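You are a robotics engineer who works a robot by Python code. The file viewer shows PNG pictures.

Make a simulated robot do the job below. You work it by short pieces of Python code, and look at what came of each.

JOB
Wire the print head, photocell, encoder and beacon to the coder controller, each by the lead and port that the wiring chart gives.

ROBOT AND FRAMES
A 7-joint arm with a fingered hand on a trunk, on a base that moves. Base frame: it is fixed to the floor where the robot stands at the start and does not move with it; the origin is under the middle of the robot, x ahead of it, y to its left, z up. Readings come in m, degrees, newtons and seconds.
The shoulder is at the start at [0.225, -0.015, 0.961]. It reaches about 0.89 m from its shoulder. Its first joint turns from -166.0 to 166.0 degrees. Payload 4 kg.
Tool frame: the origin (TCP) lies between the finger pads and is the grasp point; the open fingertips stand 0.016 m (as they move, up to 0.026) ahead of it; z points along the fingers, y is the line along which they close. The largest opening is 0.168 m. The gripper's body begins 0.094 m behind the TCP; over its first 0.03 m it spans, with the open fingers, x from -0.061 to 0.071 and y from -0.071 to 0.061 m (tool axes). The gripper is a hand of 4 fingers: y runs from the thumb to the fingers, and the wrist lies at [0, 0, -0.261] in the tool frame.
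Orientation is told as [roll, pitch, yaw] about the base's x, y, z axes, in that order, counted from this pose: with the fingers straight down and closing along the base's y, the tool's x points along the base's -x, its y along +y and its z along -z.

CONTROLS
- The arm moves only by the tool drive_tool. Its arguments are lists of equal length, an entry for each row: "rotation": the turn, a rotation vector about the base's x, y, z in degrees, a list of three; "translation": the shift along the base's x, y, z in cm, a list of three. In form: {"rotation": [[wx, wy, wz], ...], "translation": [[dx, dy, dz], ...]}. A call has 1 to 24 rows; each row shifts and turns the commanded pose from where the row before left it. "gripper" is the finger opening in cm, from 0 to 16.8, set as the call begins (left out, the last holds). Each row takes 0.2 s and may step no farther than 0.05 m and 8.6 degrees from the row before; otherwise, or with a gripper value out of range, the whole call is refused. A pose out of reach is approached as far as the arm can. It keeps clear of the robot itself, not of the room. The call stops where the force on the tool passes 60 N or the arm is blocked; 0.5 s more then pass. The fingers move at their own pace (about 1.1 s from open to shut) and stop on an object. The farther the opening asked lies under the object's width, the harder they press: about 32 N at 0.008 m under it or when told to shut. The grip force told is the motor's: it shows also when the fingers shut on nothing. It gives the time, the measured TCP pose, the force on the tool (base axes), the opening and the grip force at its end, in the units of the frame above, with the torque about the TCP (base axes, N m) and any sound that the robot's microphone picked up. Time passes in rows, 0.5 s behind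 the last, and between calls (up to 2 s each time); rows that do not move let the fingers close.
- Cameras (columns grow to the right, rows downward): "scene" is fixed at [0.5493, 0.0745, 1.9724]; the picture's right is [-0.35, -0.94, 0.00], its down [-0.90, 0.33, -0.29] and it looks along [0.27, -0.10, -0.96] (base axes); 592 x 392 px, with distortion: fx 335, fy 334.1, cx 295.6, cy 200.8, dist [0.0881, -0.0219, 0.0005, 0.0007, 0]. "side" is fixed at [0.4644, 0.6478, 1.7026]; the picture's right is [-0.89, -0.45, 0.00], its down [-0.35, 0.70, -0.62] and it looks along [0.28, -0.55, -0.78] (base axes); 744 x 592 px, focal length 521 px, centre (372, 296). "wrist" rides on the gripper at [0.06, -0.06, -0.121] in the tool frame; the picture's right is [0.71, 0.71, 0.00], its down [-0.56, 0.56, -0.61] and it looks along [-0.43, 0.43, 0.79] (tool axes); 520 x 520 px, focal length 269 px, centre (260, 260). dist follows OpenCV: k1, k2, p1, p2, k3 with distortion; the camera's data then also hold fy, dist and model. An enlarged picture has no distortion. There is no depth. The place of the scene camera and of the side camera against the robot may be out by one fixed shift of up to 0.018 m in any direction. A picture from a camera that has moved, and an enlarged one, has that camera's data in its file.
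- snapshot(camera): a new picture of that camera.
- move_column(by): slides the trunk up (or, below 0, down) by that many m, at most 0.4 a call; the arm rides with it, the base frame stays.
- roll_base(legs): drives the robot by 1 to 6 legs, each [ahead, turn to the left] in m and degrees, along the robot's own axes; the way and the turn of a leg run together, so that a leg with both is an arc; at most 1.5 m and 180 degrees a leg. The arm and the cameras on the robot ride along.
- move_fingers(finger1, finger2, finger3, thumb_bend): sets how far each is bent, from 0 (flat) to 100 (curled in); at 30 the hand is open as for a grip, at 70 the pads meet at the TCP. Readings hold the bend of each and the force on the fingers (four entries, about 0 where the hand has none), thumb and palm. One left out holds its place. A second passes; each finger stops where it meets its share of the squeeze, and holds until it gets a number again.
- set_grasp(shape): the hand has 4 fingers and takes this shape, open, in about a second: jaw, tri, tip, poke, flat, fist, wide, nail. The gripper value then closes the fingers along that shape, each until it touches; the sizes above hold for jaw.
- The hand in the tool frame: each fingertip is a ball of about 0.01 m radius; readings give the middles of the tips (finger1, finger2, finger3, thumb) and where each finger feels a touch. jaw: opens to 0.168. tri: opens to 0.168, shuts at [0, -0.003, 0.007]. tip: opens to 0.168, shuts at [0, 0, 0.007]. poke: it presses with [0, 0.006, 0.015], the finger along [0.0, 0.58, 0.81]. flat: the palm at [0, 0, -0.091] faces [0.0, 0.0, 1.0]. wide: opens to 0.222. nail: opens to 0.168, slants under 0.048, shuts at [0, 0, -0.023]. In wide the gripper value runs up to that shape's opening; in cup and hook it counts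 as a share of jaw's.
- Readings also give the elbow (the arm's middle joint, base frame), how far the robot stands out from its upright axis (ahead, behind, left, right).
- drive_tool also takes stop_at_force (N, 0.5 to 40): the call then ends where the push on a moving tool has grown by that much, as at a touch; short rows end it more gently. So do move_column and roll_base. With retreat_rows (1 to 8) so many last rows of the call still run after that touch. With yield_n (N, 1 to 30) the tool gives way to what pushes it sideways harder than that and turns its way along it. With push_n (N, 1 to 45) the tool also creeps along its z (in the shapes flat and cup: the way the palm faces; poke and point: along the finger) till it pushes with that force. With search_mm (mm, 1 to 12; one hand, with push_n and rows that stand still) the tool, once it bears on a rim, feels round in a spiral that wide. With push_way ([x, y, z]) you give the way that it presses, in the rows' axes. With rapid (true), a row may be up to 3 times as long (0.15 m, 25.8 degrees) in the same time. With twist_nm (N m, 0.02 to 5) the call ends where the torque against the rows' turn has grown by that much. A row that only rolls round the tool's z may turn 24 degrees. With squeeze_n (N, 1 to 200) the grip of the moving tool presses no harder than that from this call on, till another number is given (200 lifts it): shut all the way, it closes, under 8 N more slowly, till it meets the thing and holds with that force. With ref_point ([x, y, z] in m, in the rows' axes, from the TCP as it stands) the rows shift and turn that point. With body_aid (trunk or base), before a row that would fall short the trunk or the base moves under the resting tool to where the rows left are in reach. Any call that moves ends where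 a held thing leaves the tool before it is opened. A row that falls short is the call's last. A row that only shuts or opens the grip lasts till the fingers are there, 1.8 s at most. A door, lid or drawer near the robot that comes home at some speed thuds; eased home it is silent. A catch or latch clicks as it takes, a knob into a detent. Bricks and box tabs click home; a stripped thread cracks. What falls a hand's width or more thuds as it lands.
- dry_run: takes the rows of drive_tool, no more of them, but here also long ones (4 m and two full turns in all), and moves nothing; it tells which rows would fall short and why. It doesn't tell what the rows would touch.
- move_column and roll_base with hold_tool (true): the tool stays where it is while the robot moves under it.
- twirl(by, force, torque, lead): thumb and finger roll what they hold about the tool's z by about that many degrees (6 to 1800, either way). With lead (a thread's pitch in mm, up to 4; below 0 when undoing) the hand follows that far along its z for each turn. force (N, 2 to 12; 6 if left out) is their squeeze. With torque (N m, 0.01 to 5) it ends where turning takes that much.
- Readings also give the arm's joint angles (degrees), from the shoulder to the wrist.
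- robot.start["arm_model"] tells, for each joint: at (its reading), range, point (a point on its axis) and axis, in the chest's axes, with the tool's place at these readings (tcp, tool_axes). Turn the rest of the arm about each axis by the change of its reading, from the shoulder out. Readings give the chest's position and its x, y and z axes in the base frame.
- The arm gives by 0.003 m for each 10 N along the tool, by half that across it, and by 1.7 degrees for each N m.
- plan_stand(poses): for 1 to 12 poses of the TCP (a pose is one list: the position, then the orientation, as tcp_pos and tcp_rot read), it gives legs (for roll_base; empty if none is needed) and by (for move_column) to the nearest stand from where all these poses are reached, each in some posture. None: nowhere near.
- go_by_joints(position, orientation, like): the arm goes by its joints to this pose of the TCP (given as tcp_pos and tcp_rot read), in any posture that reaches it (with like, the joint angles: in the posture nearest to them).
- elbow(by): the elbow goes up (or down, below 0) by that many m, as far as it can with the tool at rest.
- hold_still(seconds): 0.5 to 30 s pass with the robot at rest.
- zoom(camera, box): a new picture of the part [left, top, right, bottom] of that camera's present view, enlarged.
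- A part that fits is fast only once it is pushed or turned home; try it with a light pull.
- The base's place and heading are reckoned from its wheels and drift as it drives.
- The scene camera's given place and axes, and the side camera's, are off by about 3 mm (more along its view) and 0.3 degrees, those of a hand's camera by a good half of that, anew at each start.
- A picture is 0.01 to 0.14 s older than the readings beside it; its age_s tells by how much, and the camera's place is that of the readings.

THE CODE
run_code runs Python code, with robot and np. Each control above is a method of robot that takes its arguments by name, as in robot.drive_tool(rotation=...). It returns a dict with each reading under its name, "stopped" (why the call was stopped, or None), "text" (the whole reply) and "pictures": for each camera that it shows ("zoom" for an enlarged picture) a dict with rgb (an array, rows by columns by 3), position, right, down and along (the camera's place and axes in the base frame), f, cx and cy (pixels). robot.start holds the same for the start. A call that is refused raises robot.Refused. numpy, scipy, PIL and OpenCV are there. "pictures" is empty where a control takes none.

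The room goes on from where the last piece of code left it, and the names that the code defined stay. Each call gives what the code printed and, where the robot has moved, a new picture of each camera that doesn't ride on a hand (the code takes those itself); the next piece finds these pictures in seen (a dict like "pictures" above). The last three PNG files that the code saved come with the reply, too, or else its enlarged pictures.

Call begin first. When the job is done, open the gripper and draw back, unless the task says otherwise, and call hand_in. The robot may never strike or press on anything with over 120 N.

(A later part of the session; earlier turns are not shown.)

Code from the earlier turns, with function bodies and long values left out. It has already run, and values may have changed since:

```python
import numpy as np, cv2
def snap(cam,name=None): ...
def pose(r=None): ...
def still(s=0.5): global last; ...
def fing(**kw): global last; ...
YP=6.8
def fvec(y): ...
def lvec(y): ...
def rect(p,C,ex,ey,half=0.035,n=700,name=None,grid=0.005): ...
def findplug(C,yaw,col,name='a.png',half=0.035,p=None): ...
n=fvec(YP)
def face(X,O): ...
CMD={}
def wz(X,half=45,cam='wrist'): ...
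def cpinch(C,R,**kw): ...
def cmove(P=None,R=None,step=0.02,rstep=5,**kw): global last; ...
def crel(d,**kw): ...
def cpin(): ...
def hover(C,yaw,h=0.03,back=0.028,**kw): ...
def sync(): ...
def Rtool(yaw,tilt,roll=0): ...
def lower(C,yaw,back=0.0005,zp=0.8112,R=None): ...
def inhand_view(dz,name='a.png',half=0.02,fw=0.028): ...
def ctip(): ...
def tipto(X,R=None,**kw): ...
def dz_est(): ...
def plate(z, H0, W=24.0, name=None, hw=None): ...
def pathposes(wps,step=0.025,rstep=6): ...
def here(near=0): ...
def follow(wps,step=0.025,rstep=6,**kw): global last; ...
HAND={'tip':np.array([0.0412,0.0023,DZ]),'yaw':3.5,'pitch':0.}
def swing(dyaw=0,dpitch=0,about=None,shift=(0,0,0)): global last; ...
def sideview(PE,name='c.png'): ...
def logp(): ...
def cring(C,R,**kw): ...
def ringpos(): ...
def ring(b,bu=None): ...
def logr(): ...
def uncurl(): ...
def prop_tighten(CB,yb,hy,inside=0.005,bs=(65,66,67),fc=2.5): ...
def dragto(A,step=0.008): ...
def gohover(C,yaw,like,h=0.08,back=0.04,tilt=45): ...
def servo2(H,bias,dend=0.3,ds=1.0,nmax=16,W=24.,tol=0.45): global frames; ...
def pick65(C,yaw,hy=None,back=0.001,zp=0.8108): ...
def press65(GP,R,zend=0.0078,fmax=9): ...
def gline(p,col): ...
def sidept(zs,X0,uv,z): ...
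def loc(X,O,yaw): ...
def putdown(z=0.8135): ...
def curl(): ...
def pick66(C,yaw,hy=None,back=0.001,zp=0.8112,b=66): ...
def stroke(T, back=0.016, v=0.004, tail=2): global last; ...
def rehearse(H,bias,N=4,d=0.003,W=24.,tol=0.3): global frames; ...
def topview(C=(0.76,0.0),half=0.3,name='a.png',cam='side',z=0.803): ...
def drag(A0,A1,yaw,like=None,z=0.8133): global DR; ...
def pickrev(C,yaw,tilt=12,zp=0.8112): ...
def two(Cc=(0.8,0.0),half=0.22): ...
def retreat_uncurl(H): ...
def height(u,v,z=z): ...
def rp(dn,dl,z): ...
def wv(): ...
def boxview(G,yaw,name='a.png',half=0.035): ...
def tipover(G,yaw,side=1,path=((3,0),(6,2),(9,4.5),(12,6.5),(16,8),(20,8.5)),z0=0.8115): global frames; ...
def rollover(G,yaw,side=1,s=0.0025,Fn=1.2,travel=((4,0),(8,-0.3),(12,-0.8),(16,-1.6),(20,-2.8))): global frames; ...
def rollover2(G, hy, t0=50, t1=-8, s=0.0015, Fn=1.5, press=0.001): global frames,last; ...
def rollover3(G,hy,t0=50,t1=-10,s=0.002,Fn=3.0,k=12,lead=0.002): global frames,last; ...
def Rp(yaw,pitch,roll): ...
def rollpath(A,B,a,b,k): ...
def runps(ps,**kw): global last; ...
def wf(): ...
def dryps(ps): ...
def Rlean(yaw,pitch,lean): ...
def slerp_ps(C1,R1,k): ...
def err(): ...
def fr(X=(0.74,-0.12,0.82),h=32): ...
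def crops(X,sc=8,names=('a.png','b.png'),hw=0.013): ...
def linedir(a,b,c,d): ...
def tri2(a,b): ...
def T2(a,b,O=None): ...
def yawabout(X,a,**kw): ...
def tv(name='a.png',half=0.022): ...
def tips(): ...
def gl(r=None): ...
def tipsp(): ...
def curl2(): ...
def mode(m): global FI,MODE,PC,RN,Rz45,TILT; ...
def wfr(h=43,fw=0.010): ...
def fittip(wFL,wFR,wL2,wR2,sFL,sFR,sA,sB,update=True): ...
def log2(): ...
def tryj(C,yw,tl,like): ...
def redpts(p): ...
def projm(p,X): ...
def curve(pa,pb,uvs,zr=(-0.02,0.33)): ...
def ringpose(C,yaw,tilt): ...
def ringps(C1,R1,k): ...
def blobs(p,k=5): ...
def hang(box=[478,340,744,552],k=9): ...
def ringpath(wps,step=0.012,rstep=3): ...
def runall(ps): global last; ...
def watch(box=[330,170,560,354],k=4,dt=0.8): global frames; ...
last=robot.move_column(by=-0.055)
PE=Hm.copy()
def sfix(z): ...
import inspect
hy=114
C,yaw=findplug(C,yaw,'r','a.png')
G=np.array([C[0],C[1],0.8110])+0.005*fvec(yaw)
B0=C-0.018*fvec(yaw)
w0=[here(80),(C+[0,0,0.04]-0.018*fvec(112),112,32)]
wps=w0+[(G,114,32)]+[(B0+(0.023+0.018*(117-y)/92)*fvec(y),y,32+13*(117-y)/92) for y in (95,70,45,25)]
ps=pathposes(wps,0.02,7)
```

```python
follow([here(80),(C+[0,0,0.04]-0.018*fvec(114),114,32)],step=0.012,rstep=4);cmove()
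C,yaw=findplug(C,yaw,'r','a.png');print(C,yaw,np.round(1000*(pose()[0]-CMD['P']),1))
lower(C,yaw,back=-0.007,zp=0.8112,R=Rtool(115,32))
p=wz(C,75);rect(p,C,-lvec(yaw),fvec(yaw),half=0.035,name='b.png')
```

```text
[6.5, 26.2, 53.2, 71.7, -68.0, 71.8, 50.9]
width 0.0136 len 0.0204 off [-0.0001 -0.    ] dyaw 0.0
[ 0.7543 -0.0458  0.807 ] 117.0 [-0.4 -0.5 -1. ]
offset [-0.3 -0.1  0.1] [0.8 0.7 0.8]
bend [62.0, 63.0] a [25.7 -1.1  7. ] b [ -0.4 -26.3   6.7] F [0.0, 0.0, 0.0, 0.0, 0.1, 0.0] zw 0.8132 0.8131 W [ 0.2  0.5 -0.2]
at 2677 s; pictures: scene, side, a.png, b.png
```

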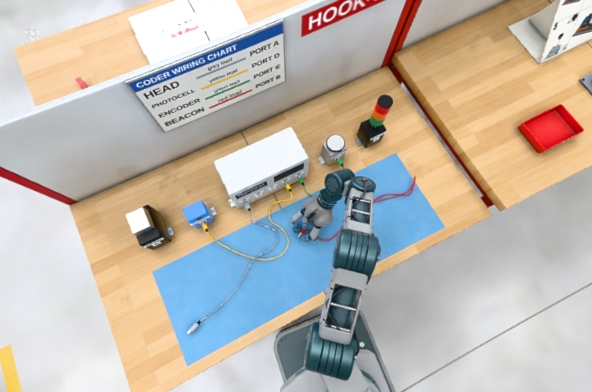

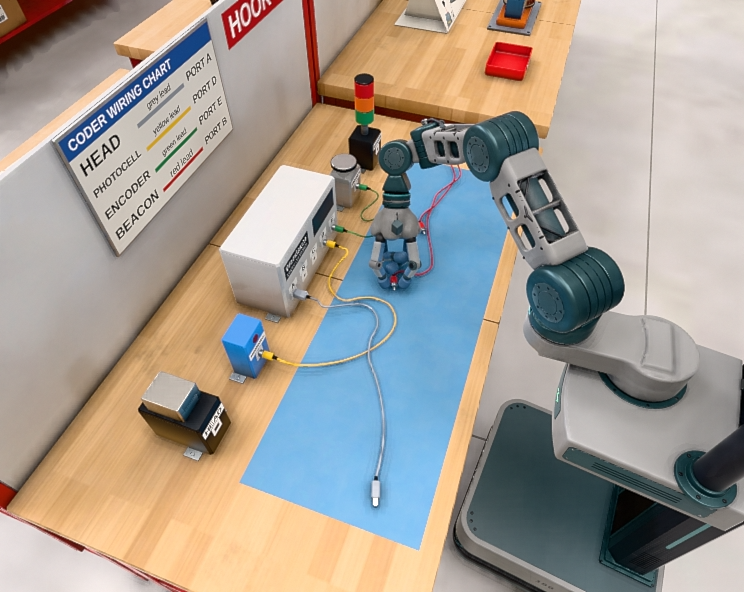

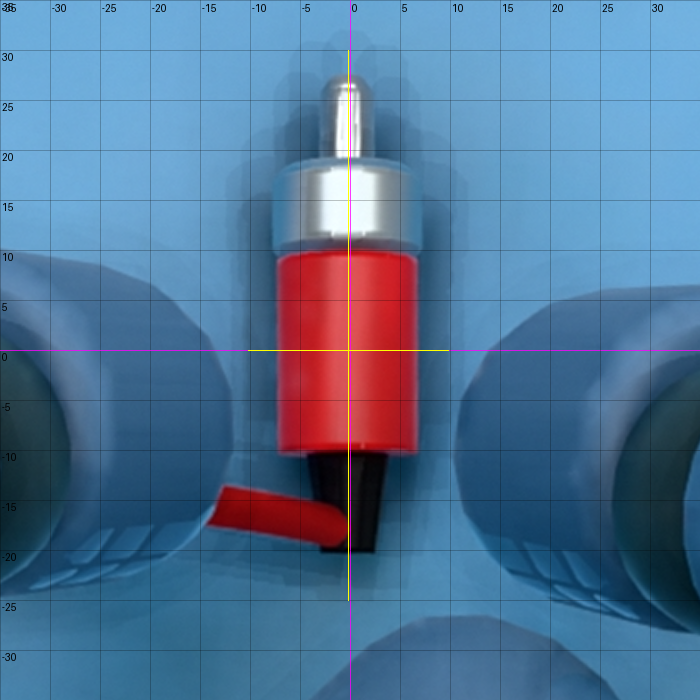

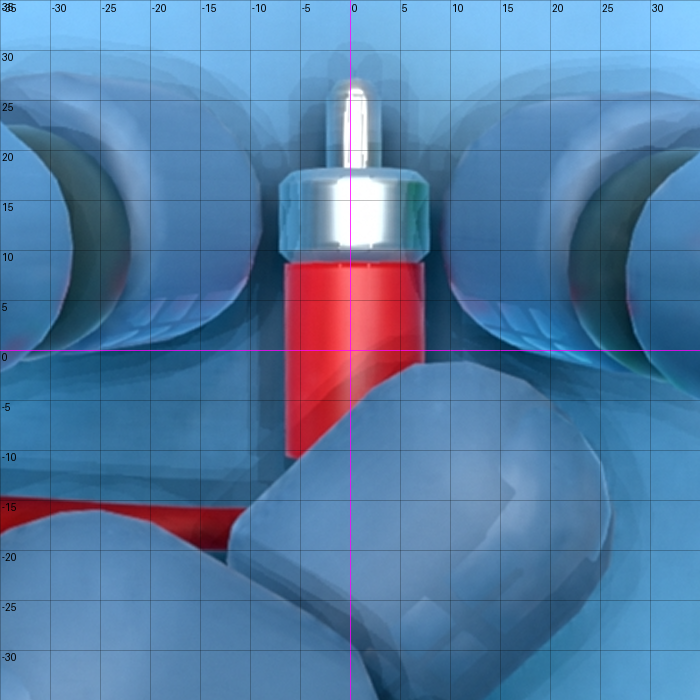

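```python
crel(-0.007*fvec(yaw),step=0.003)
for b in (64,65): fing(finger1=b,thumb_bend=b);gl()
crel([0,0,0.004],step=0.002);gl()
B0=C-0.018*fvec(yaw);B0[2]=cpin()[2]
wps=[here(114)]+[(B0+(0.018+0.022*(117-y)/92)*fvec(y),y,32) for y in (95,70,45,25)]
follow(wps,step=0.008,rstep=3);gl()
X=cpin();X[2]=0.807
p=wz(X,75);rect(p,X,-lvec(25),fvec(25),half=0.035,name='b.png')
topview((0.76,-0.08),0.15,'c.png')
```

```text
bend [64.0, 65.0] a [22.2 -0.3  7.7] b [  0.2 -22.3   6.6] F [0.1, 0.0, 0.1, 0.0, 0.0, 0.1] zw 0.8104 0.8113 W [-0.5  0.4  0.7]
bend [65.0, 65.0] a [20.  -0.3  6.6] b [ -0.2 -20.4   6.1] F [2.8, 0.0, 0.0, 0.0, 3.2, 0.0] zw 0.8106 0.8109 | t0 [ 0.2  6.8 -2.4] | t3 [ 1.9 -7.1 -3.4] W [ 0.4  0.3 -0.1]
bend [65.0, 65.0] a [20.  -0.3  6.6] b [ -0.2 -20.4   6.1] F [3.0, 0.0, 0.1, 0.0, 3.1, 0.0] zw 0.8142 0.8146 | t0 [-0.7  7.1 -2.5] | t3 [ 0.8 -7.  -3.1] W [ 0.4 -0.4 -0.2]
[-31.8, 74.3, 29.7, 119.4, -30.7, 15.0, 79.8]
bend [65.0, 65.0] a [20.  -0.3  6.6] b [ -0.4 -19.1   6.4] F [2.8, 0.1, 0.1, 0.0, 2.9, 0.0] zw 0.8154 0.8149 | t0 [-0.4  7.5 -1.8] | t3 [ 1.4 -7.6 -2.5] W [ 0.5 -0.5 -0.1]
at 2688 s; pictures: scene, side, b.png, c.png
```

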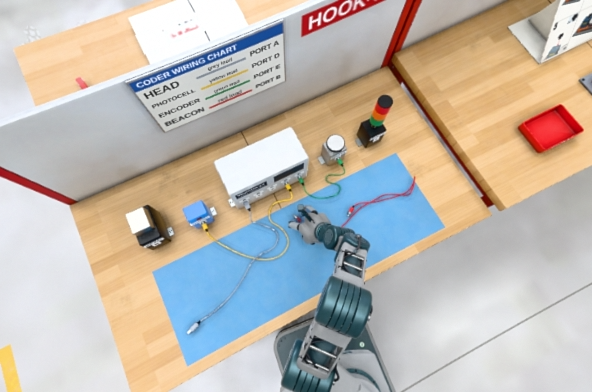

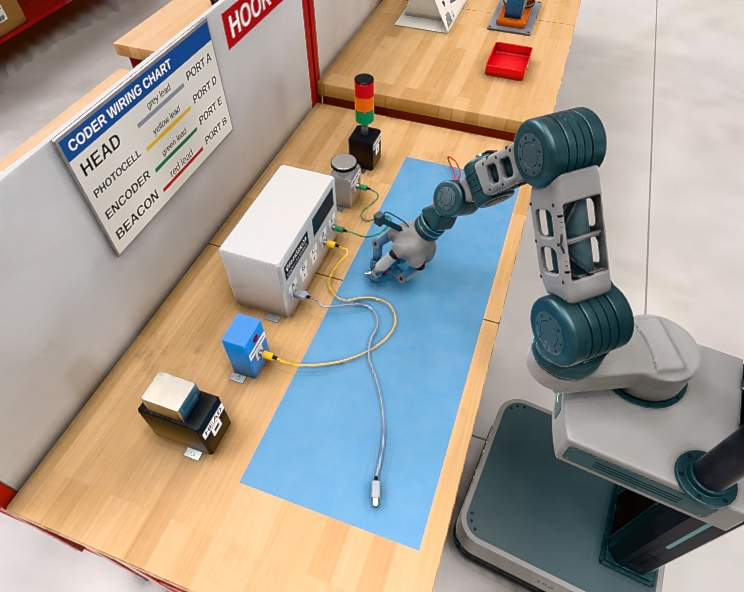

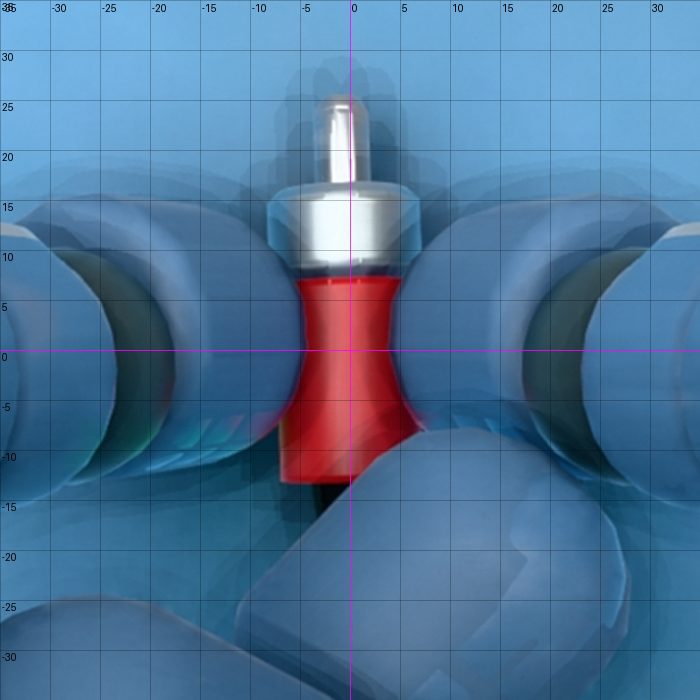

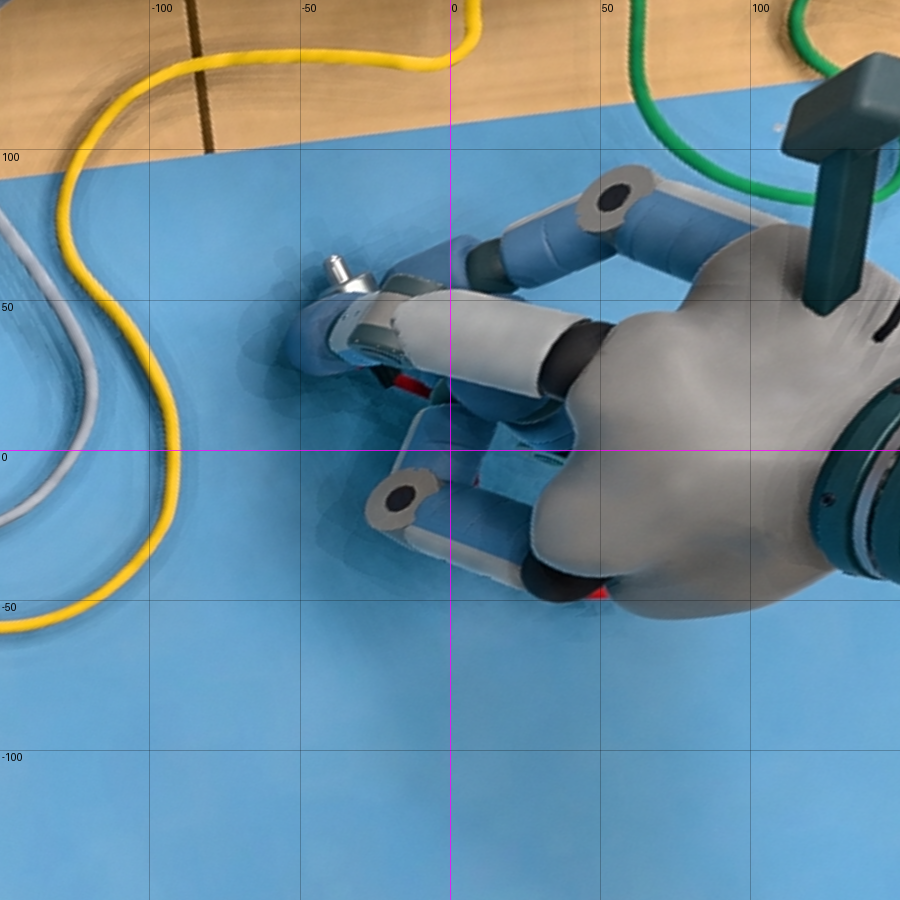

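```python
follow([here(25),(cpin()+0.025*fvec(25),25,32)],step=0.005);gl()
X=cpin();X[2]=0.807
putdown(0.8112)
C=X-0.003*fvec(25);yaw=25
hover(C,yaw,h=0.04,back=0.035)
C,yaw=findplug(C,yaw,'r','a.png');print(C,yaw)
topview((0.76,-0.08),0.15,'c.png');snap('wrist','b.png');
```

```text
[-32.2, 70.6, 31.5, 115.8, -29.5, 14.7, 83.8]
bend [65.0, 65.0] a [20.  -0.3  6.6] b [ -0.4 -19.1   6.4] F [2.8, 0.0, 0.0, 0.1, 2.9, 0.0] zw 0.8145 0.8140 | t0 [-0.4  7.8 -3. ] | t3 [ 1.9 -7.6 -1.8] W [0.6 0.2 0.2]
width 0.0138 len 0.0215 off [0.0002 0.0026] dyaw 1.5
[ 0.8211 -0.0347  0.807 ] 26.5
at 2694 s; pictures: scene, side, a.png, c.png, b.png
```

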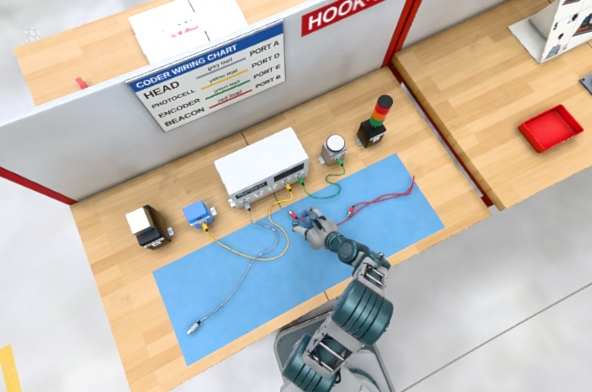

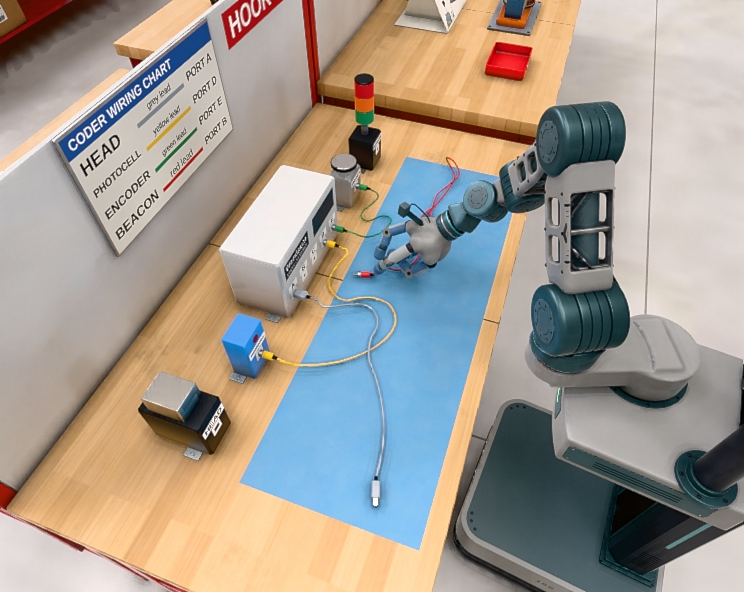

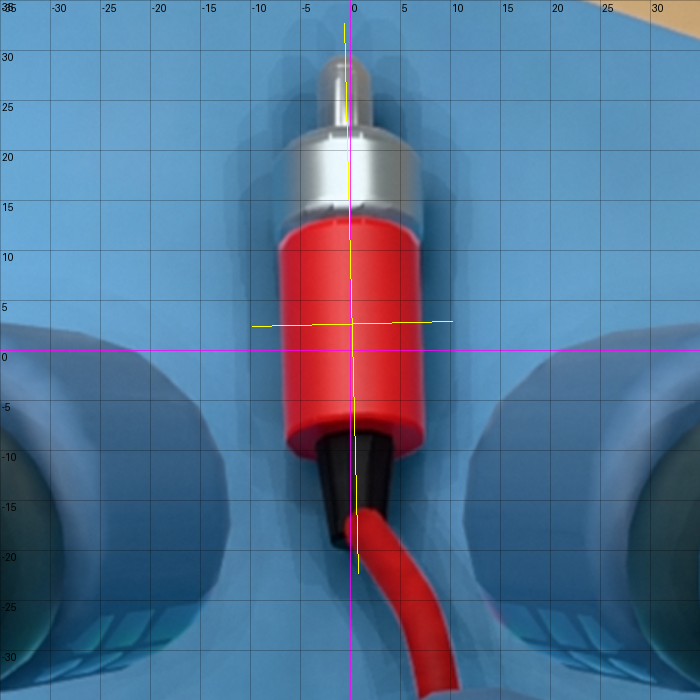

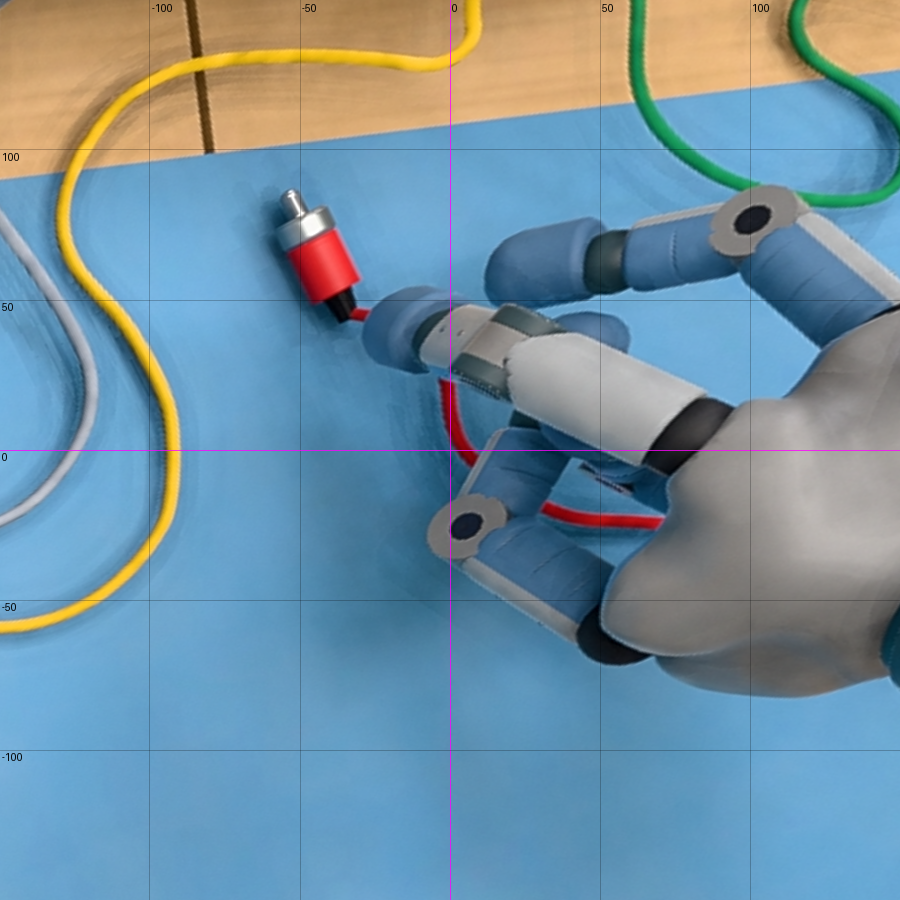

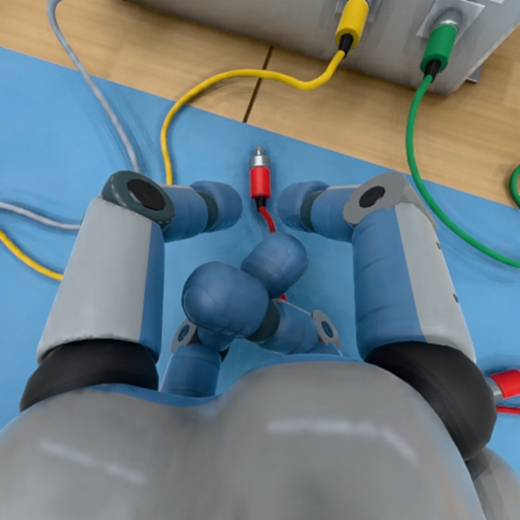

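```python
lower(C,yaw,back=0.001,zp=0.8112)
p=wz(C,75);rect(p,C,-lvec(yaw),fvec(yaw),half=0.035,name='a.png')
V=crops(C-0.02*fvec(yaw),names=('d.png','b.png'),hw=0.04)
```

```text
offset [ 0.3  0.6 -0.8] [0.6 1.  0.2]
bend [62.0, 62.0] a [27.1  0.4  7.2] b [ -0.5 -27.    7.2] F [0.0, 0.1, 0.1, 0.0, 0.0, 0.0] zw 0.8147 0.8147 W [-0.1 -0.9 -0.2]
at 2700 s; pictures: scene, side, a.png, d.png, b.png
```

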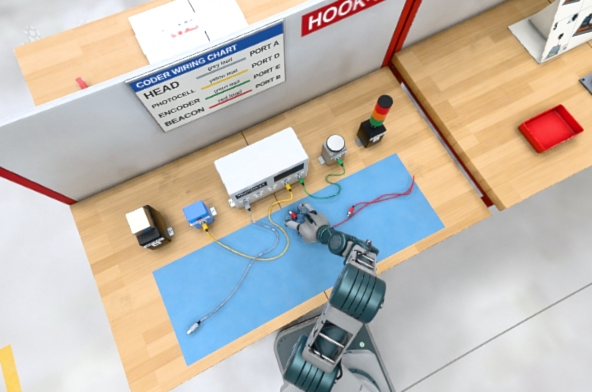

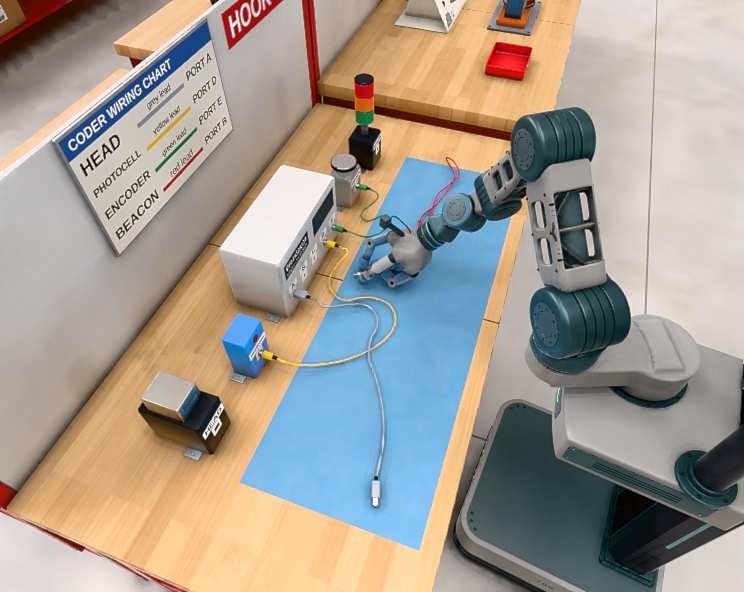

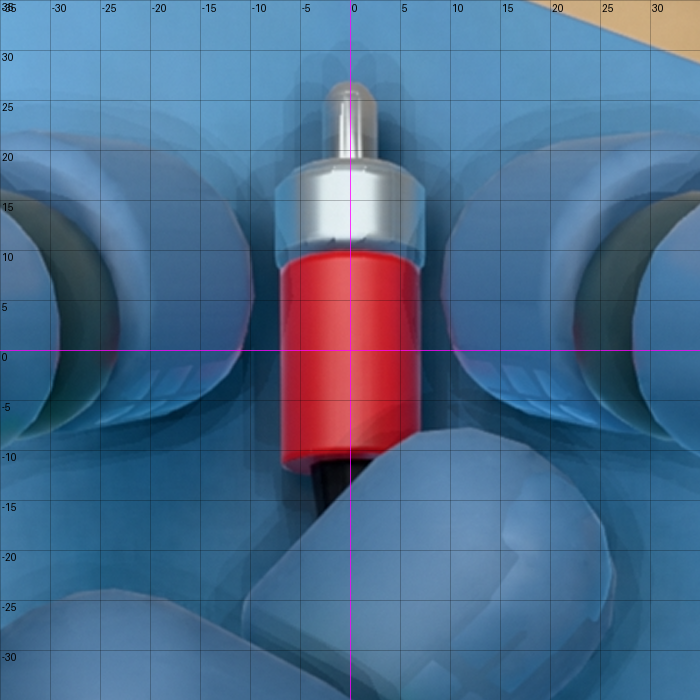

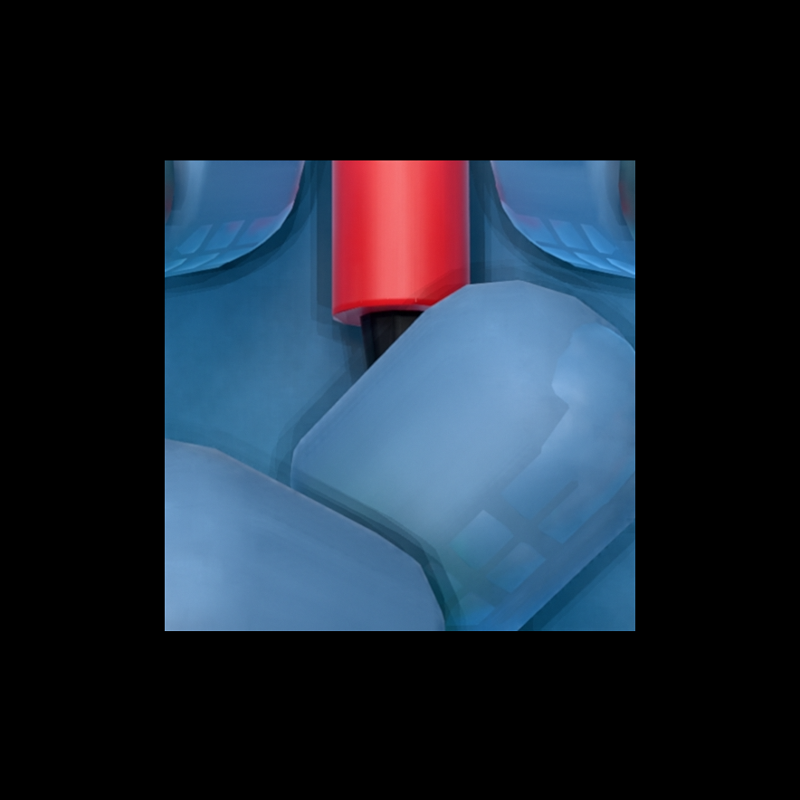

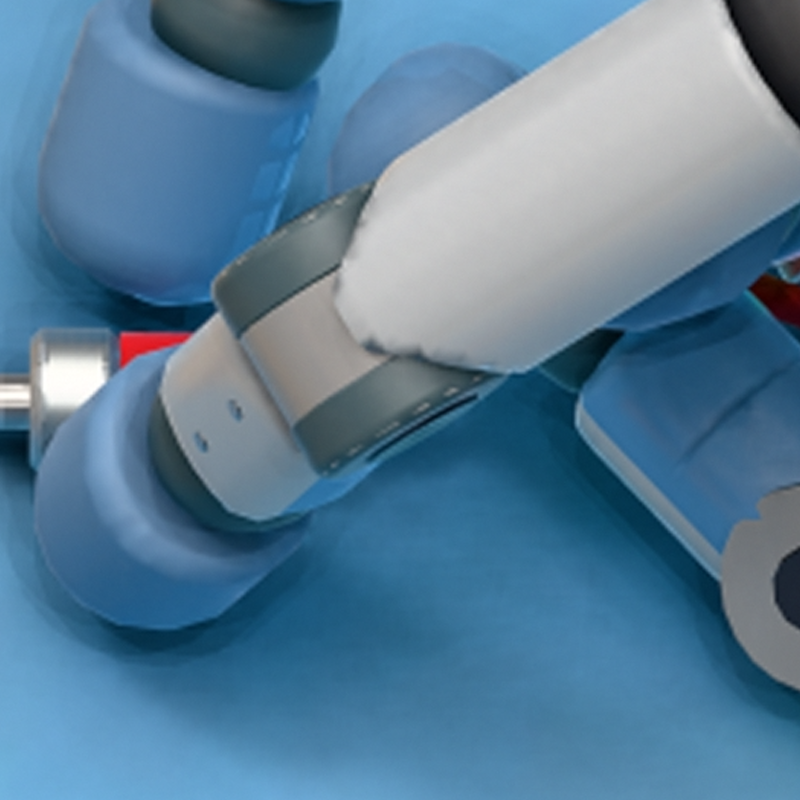

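```python
crel([0,0,-0.0008])
fing(finger1=64,thumb_bend=64);gl()
fing(finger1=66,thumb_bend=66);r=last
crel([0,0,0.008],step=0.004);gl(r);gl();still(1.0);gl()
DZ=dz_est();inhand_view(DZ);print(DZ)
```

```text
bend [64.0, 64.0] a [22.2  0.3  7.3] b [  0.5 -22.    6.7] F [0.0, 0.1, 0.0, 0.0, 0.0, 0.1] zw 0.8110 0.8118 W [0.1 0.5 0.5]
bend [65.0, 65.0] a [19.  -0.5  7.5] b [ -0.2 -17.3   5.3] F [9.6, 0.0, 0.0, 0.0, 9.2, 0.0] zw 0.8100 0.8105 | t0 [-0.8  6.2 -2.9] | t3 [ 1.2 -5.9 -3.7] W [0.7 0.2 2.1]
bend [65.0, 65.0] a [19.  -0.5  7.5] b [ -0.2 -17.3   5.3] F [9.4, 0.1, 0.1, 0.0, 9.1, 0.1] zw 0.8193 0.8198 | t0 [-1.   6.1 -2.2] | t3 [ 3.  -5.9 -2.3] W [0.4 0.  0.4]
bend [65.0, 65.0] a [19.  -0.5  7.5] b [ -0.2 -17.3   5.3] F [9.5, 0.0, 0.1, 0.1, 8.9, 0.0] zw 0.8194 0.8199 | t0 [-0.4  5.7 -2.9] | t3 [ 1.7 -5.9 -3.2] W [ 0.7 -0.1 -0.2]
pad mid [ 0.0137 -0.0004  0.0046] alpha 25.9
-0.001403348079068196
at 2706 s; pictures: scene, side, a.png
```

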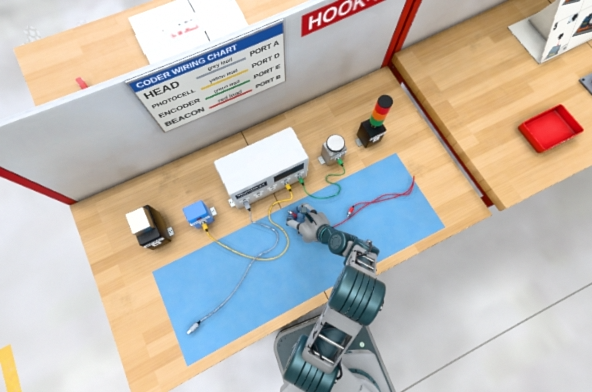

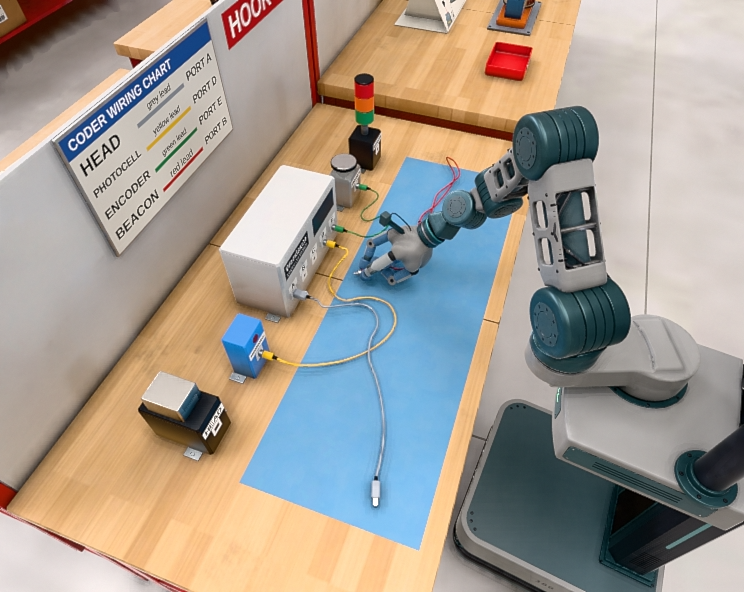

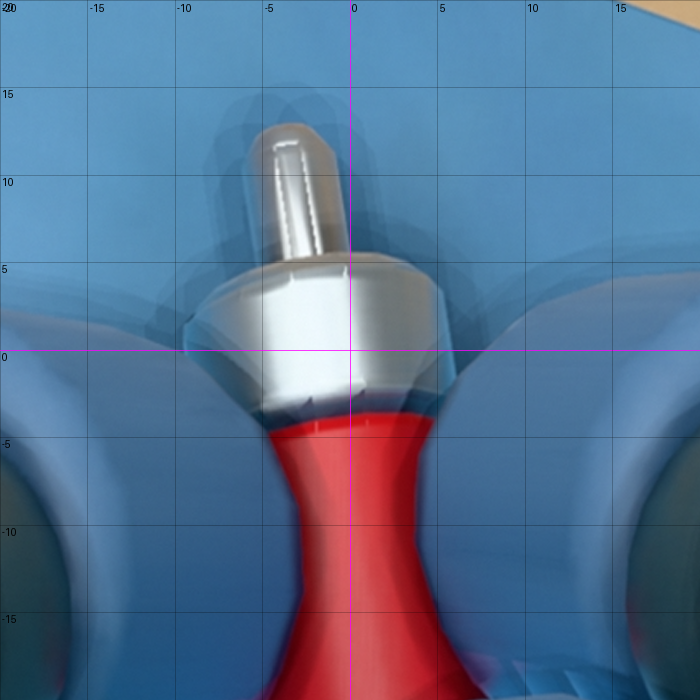

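```python
HAND.update(tip=np.array([0.028+0.013-0.001,0.0034,DZ]),yaw=8.,pitch=0.,roll=0.)
G=PE-0.065*n;G[2]=0.855
follow([here(26),(cpin()+[0,0,0.03],26,45),(G,YP-8,45)],step=0.008,rstep=2.5);gl()
tipto(PE-0.02*n);sync();gl()
DZ=dz_est();inhand_view(DZ);print(DZ)
H=plate(wz(PE,43),PE,name='b.png');print(face(H,PE))
```

```text
[-51.3, 67.2, 24.3, 125.5, -10.3, -13.7, 122.1]
bend [65.0, 65.0] a [19.  -0.5  7.5] b [ -0.2 -17.3   5.3] F [8.9, 0.0, 0.1, 0.0, 8.5, 0.0] zw 0.8540 0.8543 | t0 [-0.6  6.3 -2.9] | t3 [ 3.6 -7.2 -3. ] W [-0.1 -0.  -0.1]
bend [65.0, 65.0] a [19.  -0.5  7.5] b [ -0.2 -17.3   5.3] F [8.9, 0.1, 0.0, 0.0, 8.5, 0.0] zw 0.8549 0.8551 | t0 [-0.1  6.3 -3. ] | t3 [ 4.2 -6.1 -3.6] W [-0.2 -0.5 -0.2]
pad mid [ 0.0137 -0.0004  0.0046] alpha 27.4
-0.001726240429611059
[-0.2 -0.1 -0.3]
at 2712 s; pictures: scene, side, a.png, b.png
```

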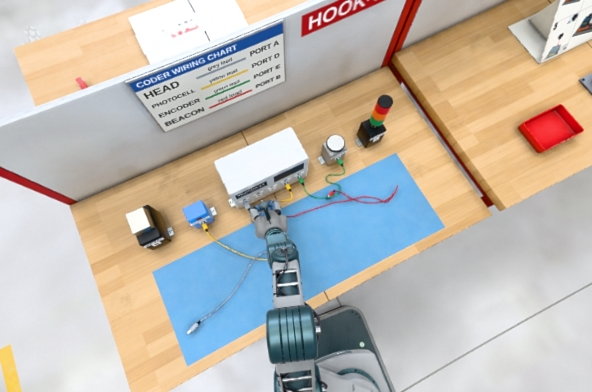

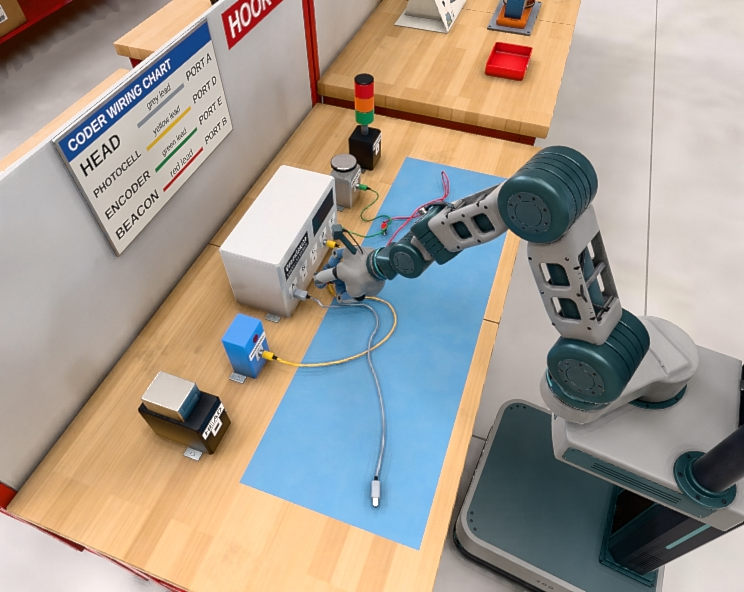

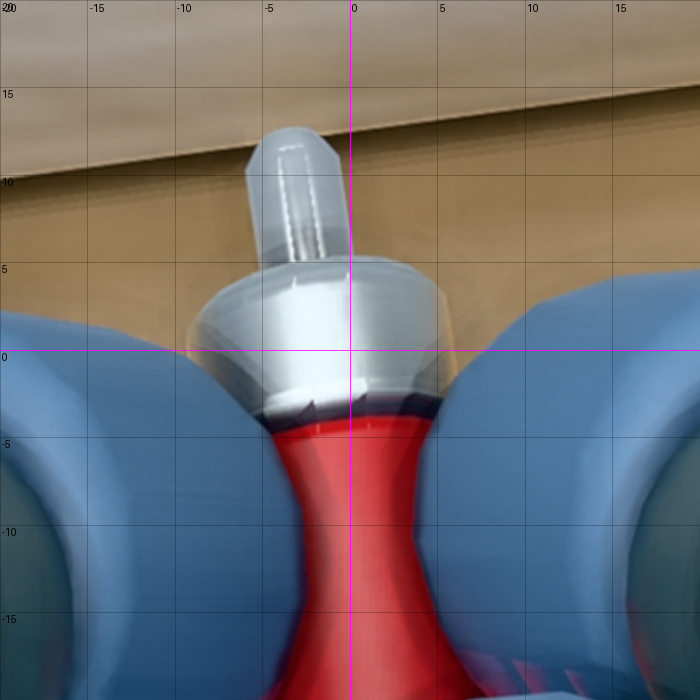

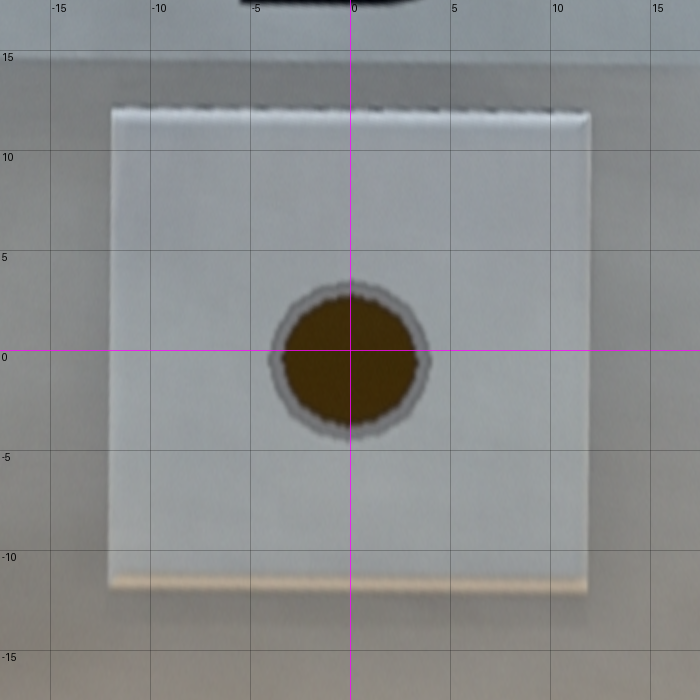

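```python
HAND.update(tip=np.array([0.028+0.0128-0.001,0.0034,-0.0016]),yaw=8.)
tipto(PE-0.006*n,step=0.004);gl()
V=crops(PE-0.008*n,hw=0.018)
```

```text
bend [65.0, 65.0] a [19.  -0.5  7.5] b [ -0.2 -17.3   5.3] F [8.9, 0.0, 0.1, 0.0, 8.4, 0.0] zw 0.8558 0.8559 | t0 [-1.1  5.6 -2.6] | t3 [ 3.3 -4.9 -2.9] W [-0.5  0.1 -0.2]
at 2713 s; pictures: scene, side, a.png, b.png
```

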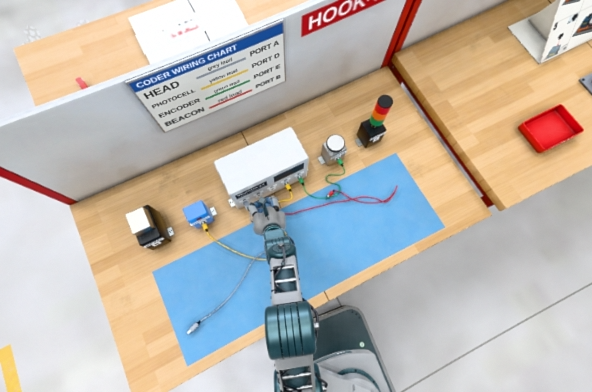

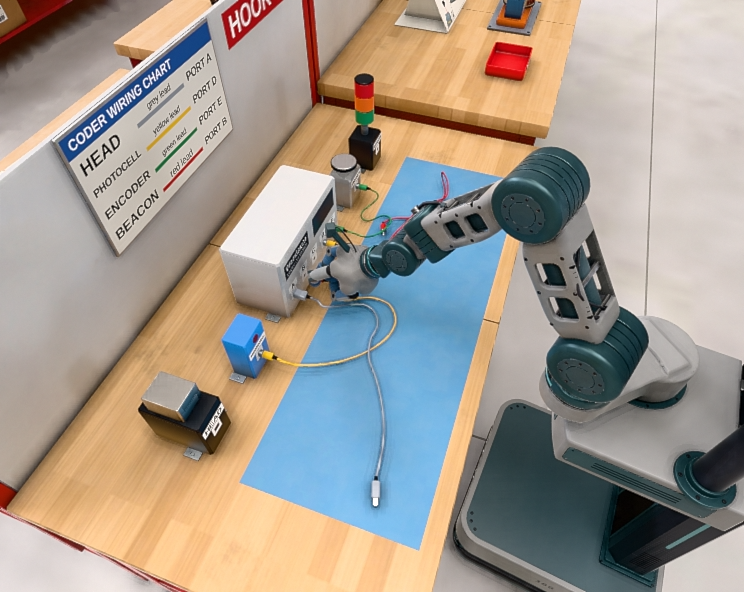

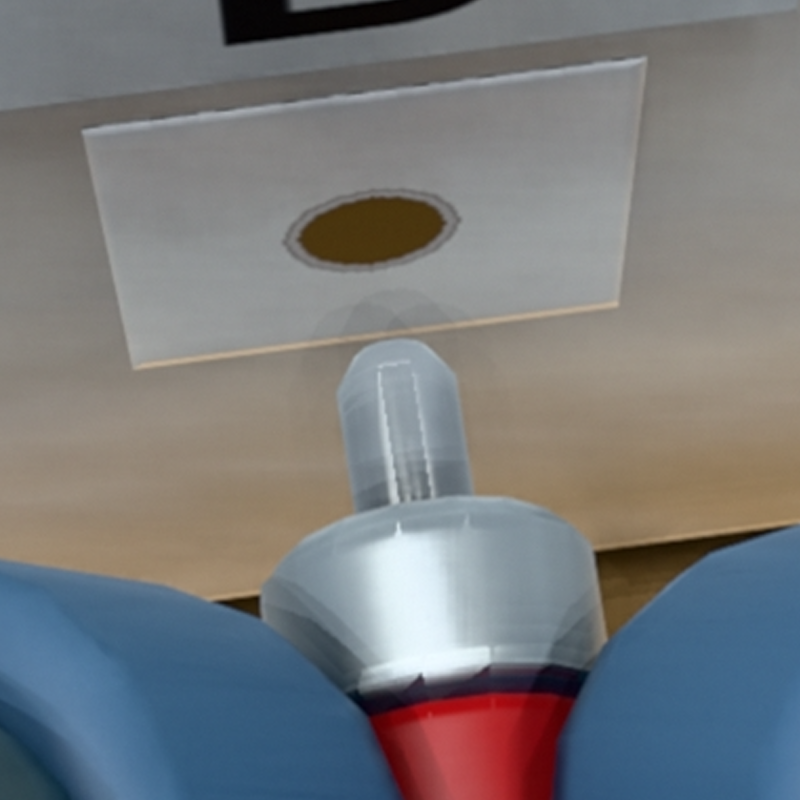

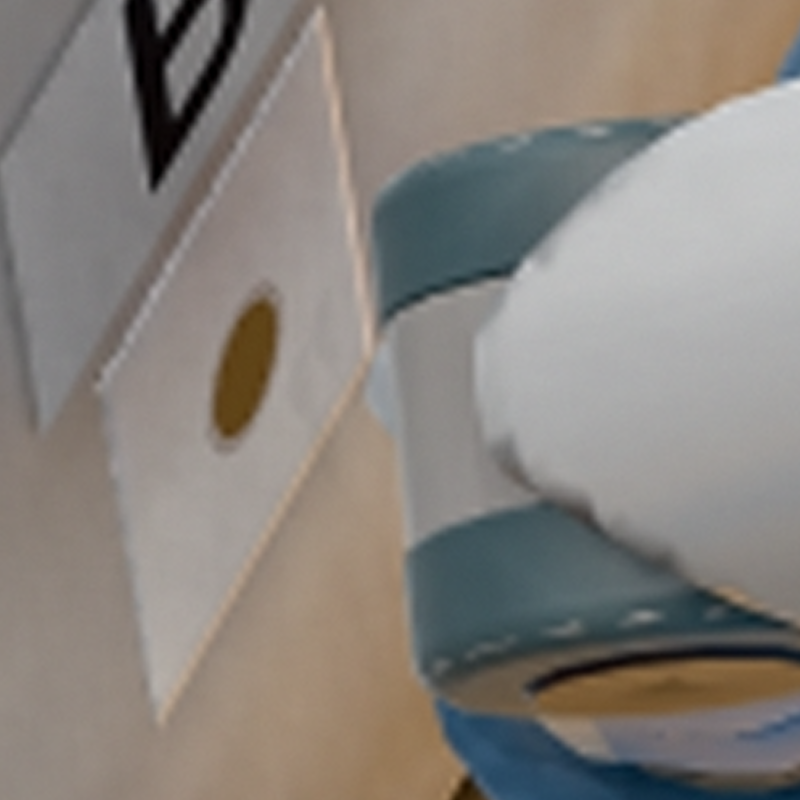

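```python
Hh=T2((372,229),(246,367));Tt=T2((394,355),(381,386));print('tip-hole',face(Tt,Hh),'model',face(ctip(),PE))
H=plate(wz(PE,43),PE);print(face(H,PE))
bias=np.array([0.2,0.1,0.45]);T=rehearse(H,bias);print(face(T,H))
```

```text
[ 0.3  0.1 -0.2] miss [-0.7  0.  -0.3]
[-6.3  0.   1. ] miss [-0.8  0.  -0.4]
tip-hole [-6.6 -0.1  1.2] model [-6. -0.  0.]
[ 0.7  0.1 -0.7]
err [0.6  0.3  0.25] grip 8.9 8.4 a 28.9
err [ 0.7  -0.5  -1.25] grip 8.8 8.6 a 24.3
err [-0.6   0.1  -0.35] grip 8.7 8.5 a 24.5
err [-0.1   0.1   0.75] grip 8.8 8.5 a 28.6
[-0.8 -0.2 -0.2]
at 2722 s; pictures: scene, side, a.png
```

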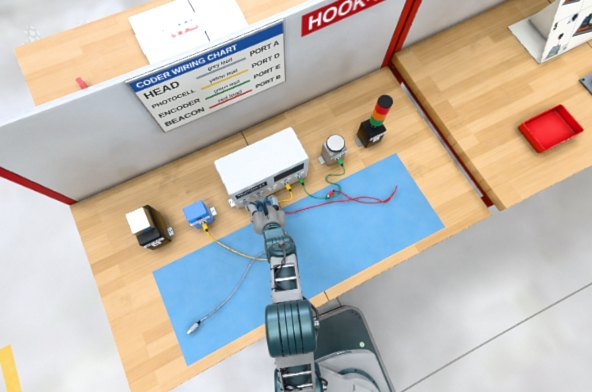

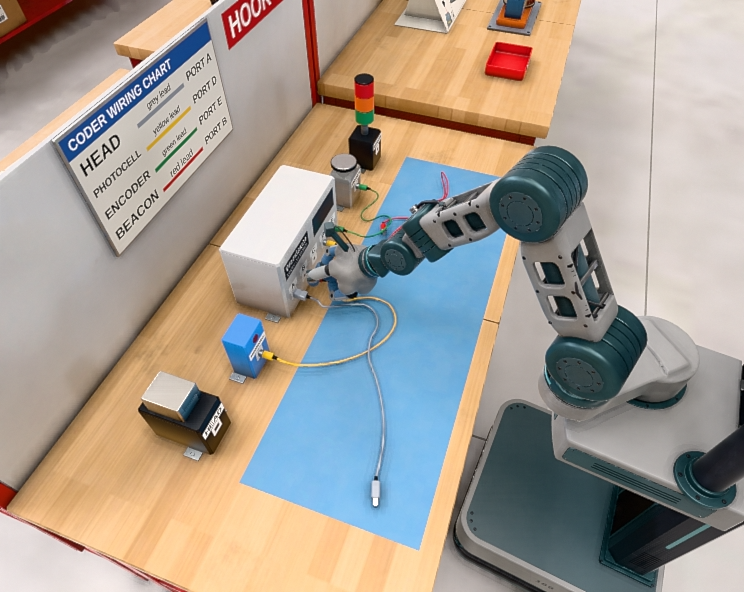

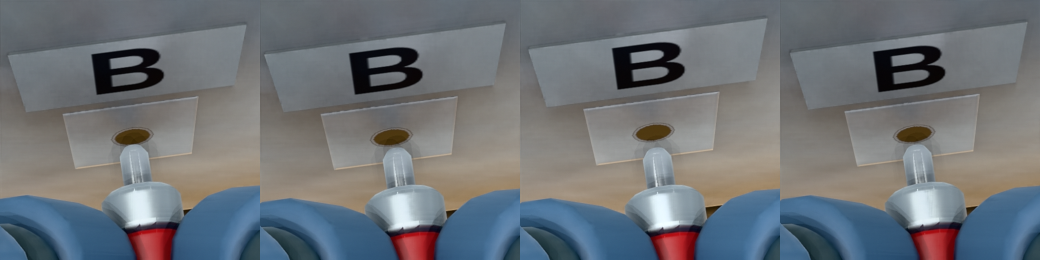

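```python
stroke(T-0.003*n,back=0.012)
V=crops(PE-0.005*n,hw=0.014);gl()
print(face(ctip(),PE),face(plate(wz(PE,43),PE),PE))
```

```text
bend [65.0, 65.0] a [19.  -0.5  7.5] b [ -0.2 -17.3   5.3] F [8.7, 0.0, 0.1, 0.0, 8.5, 0.0] zw 0.8561 0.8564 | t0 [-0.8  5.9 -2.3] | t3 [ 2.5 -6.5 -3.7] W [-0.1 -0.7 -1. ]
[-3.1 -0.1 -0.9] [ 1.2 -0.5 -1.4]
at 2724 s; pictures: scene, side, a.png, b.png
```

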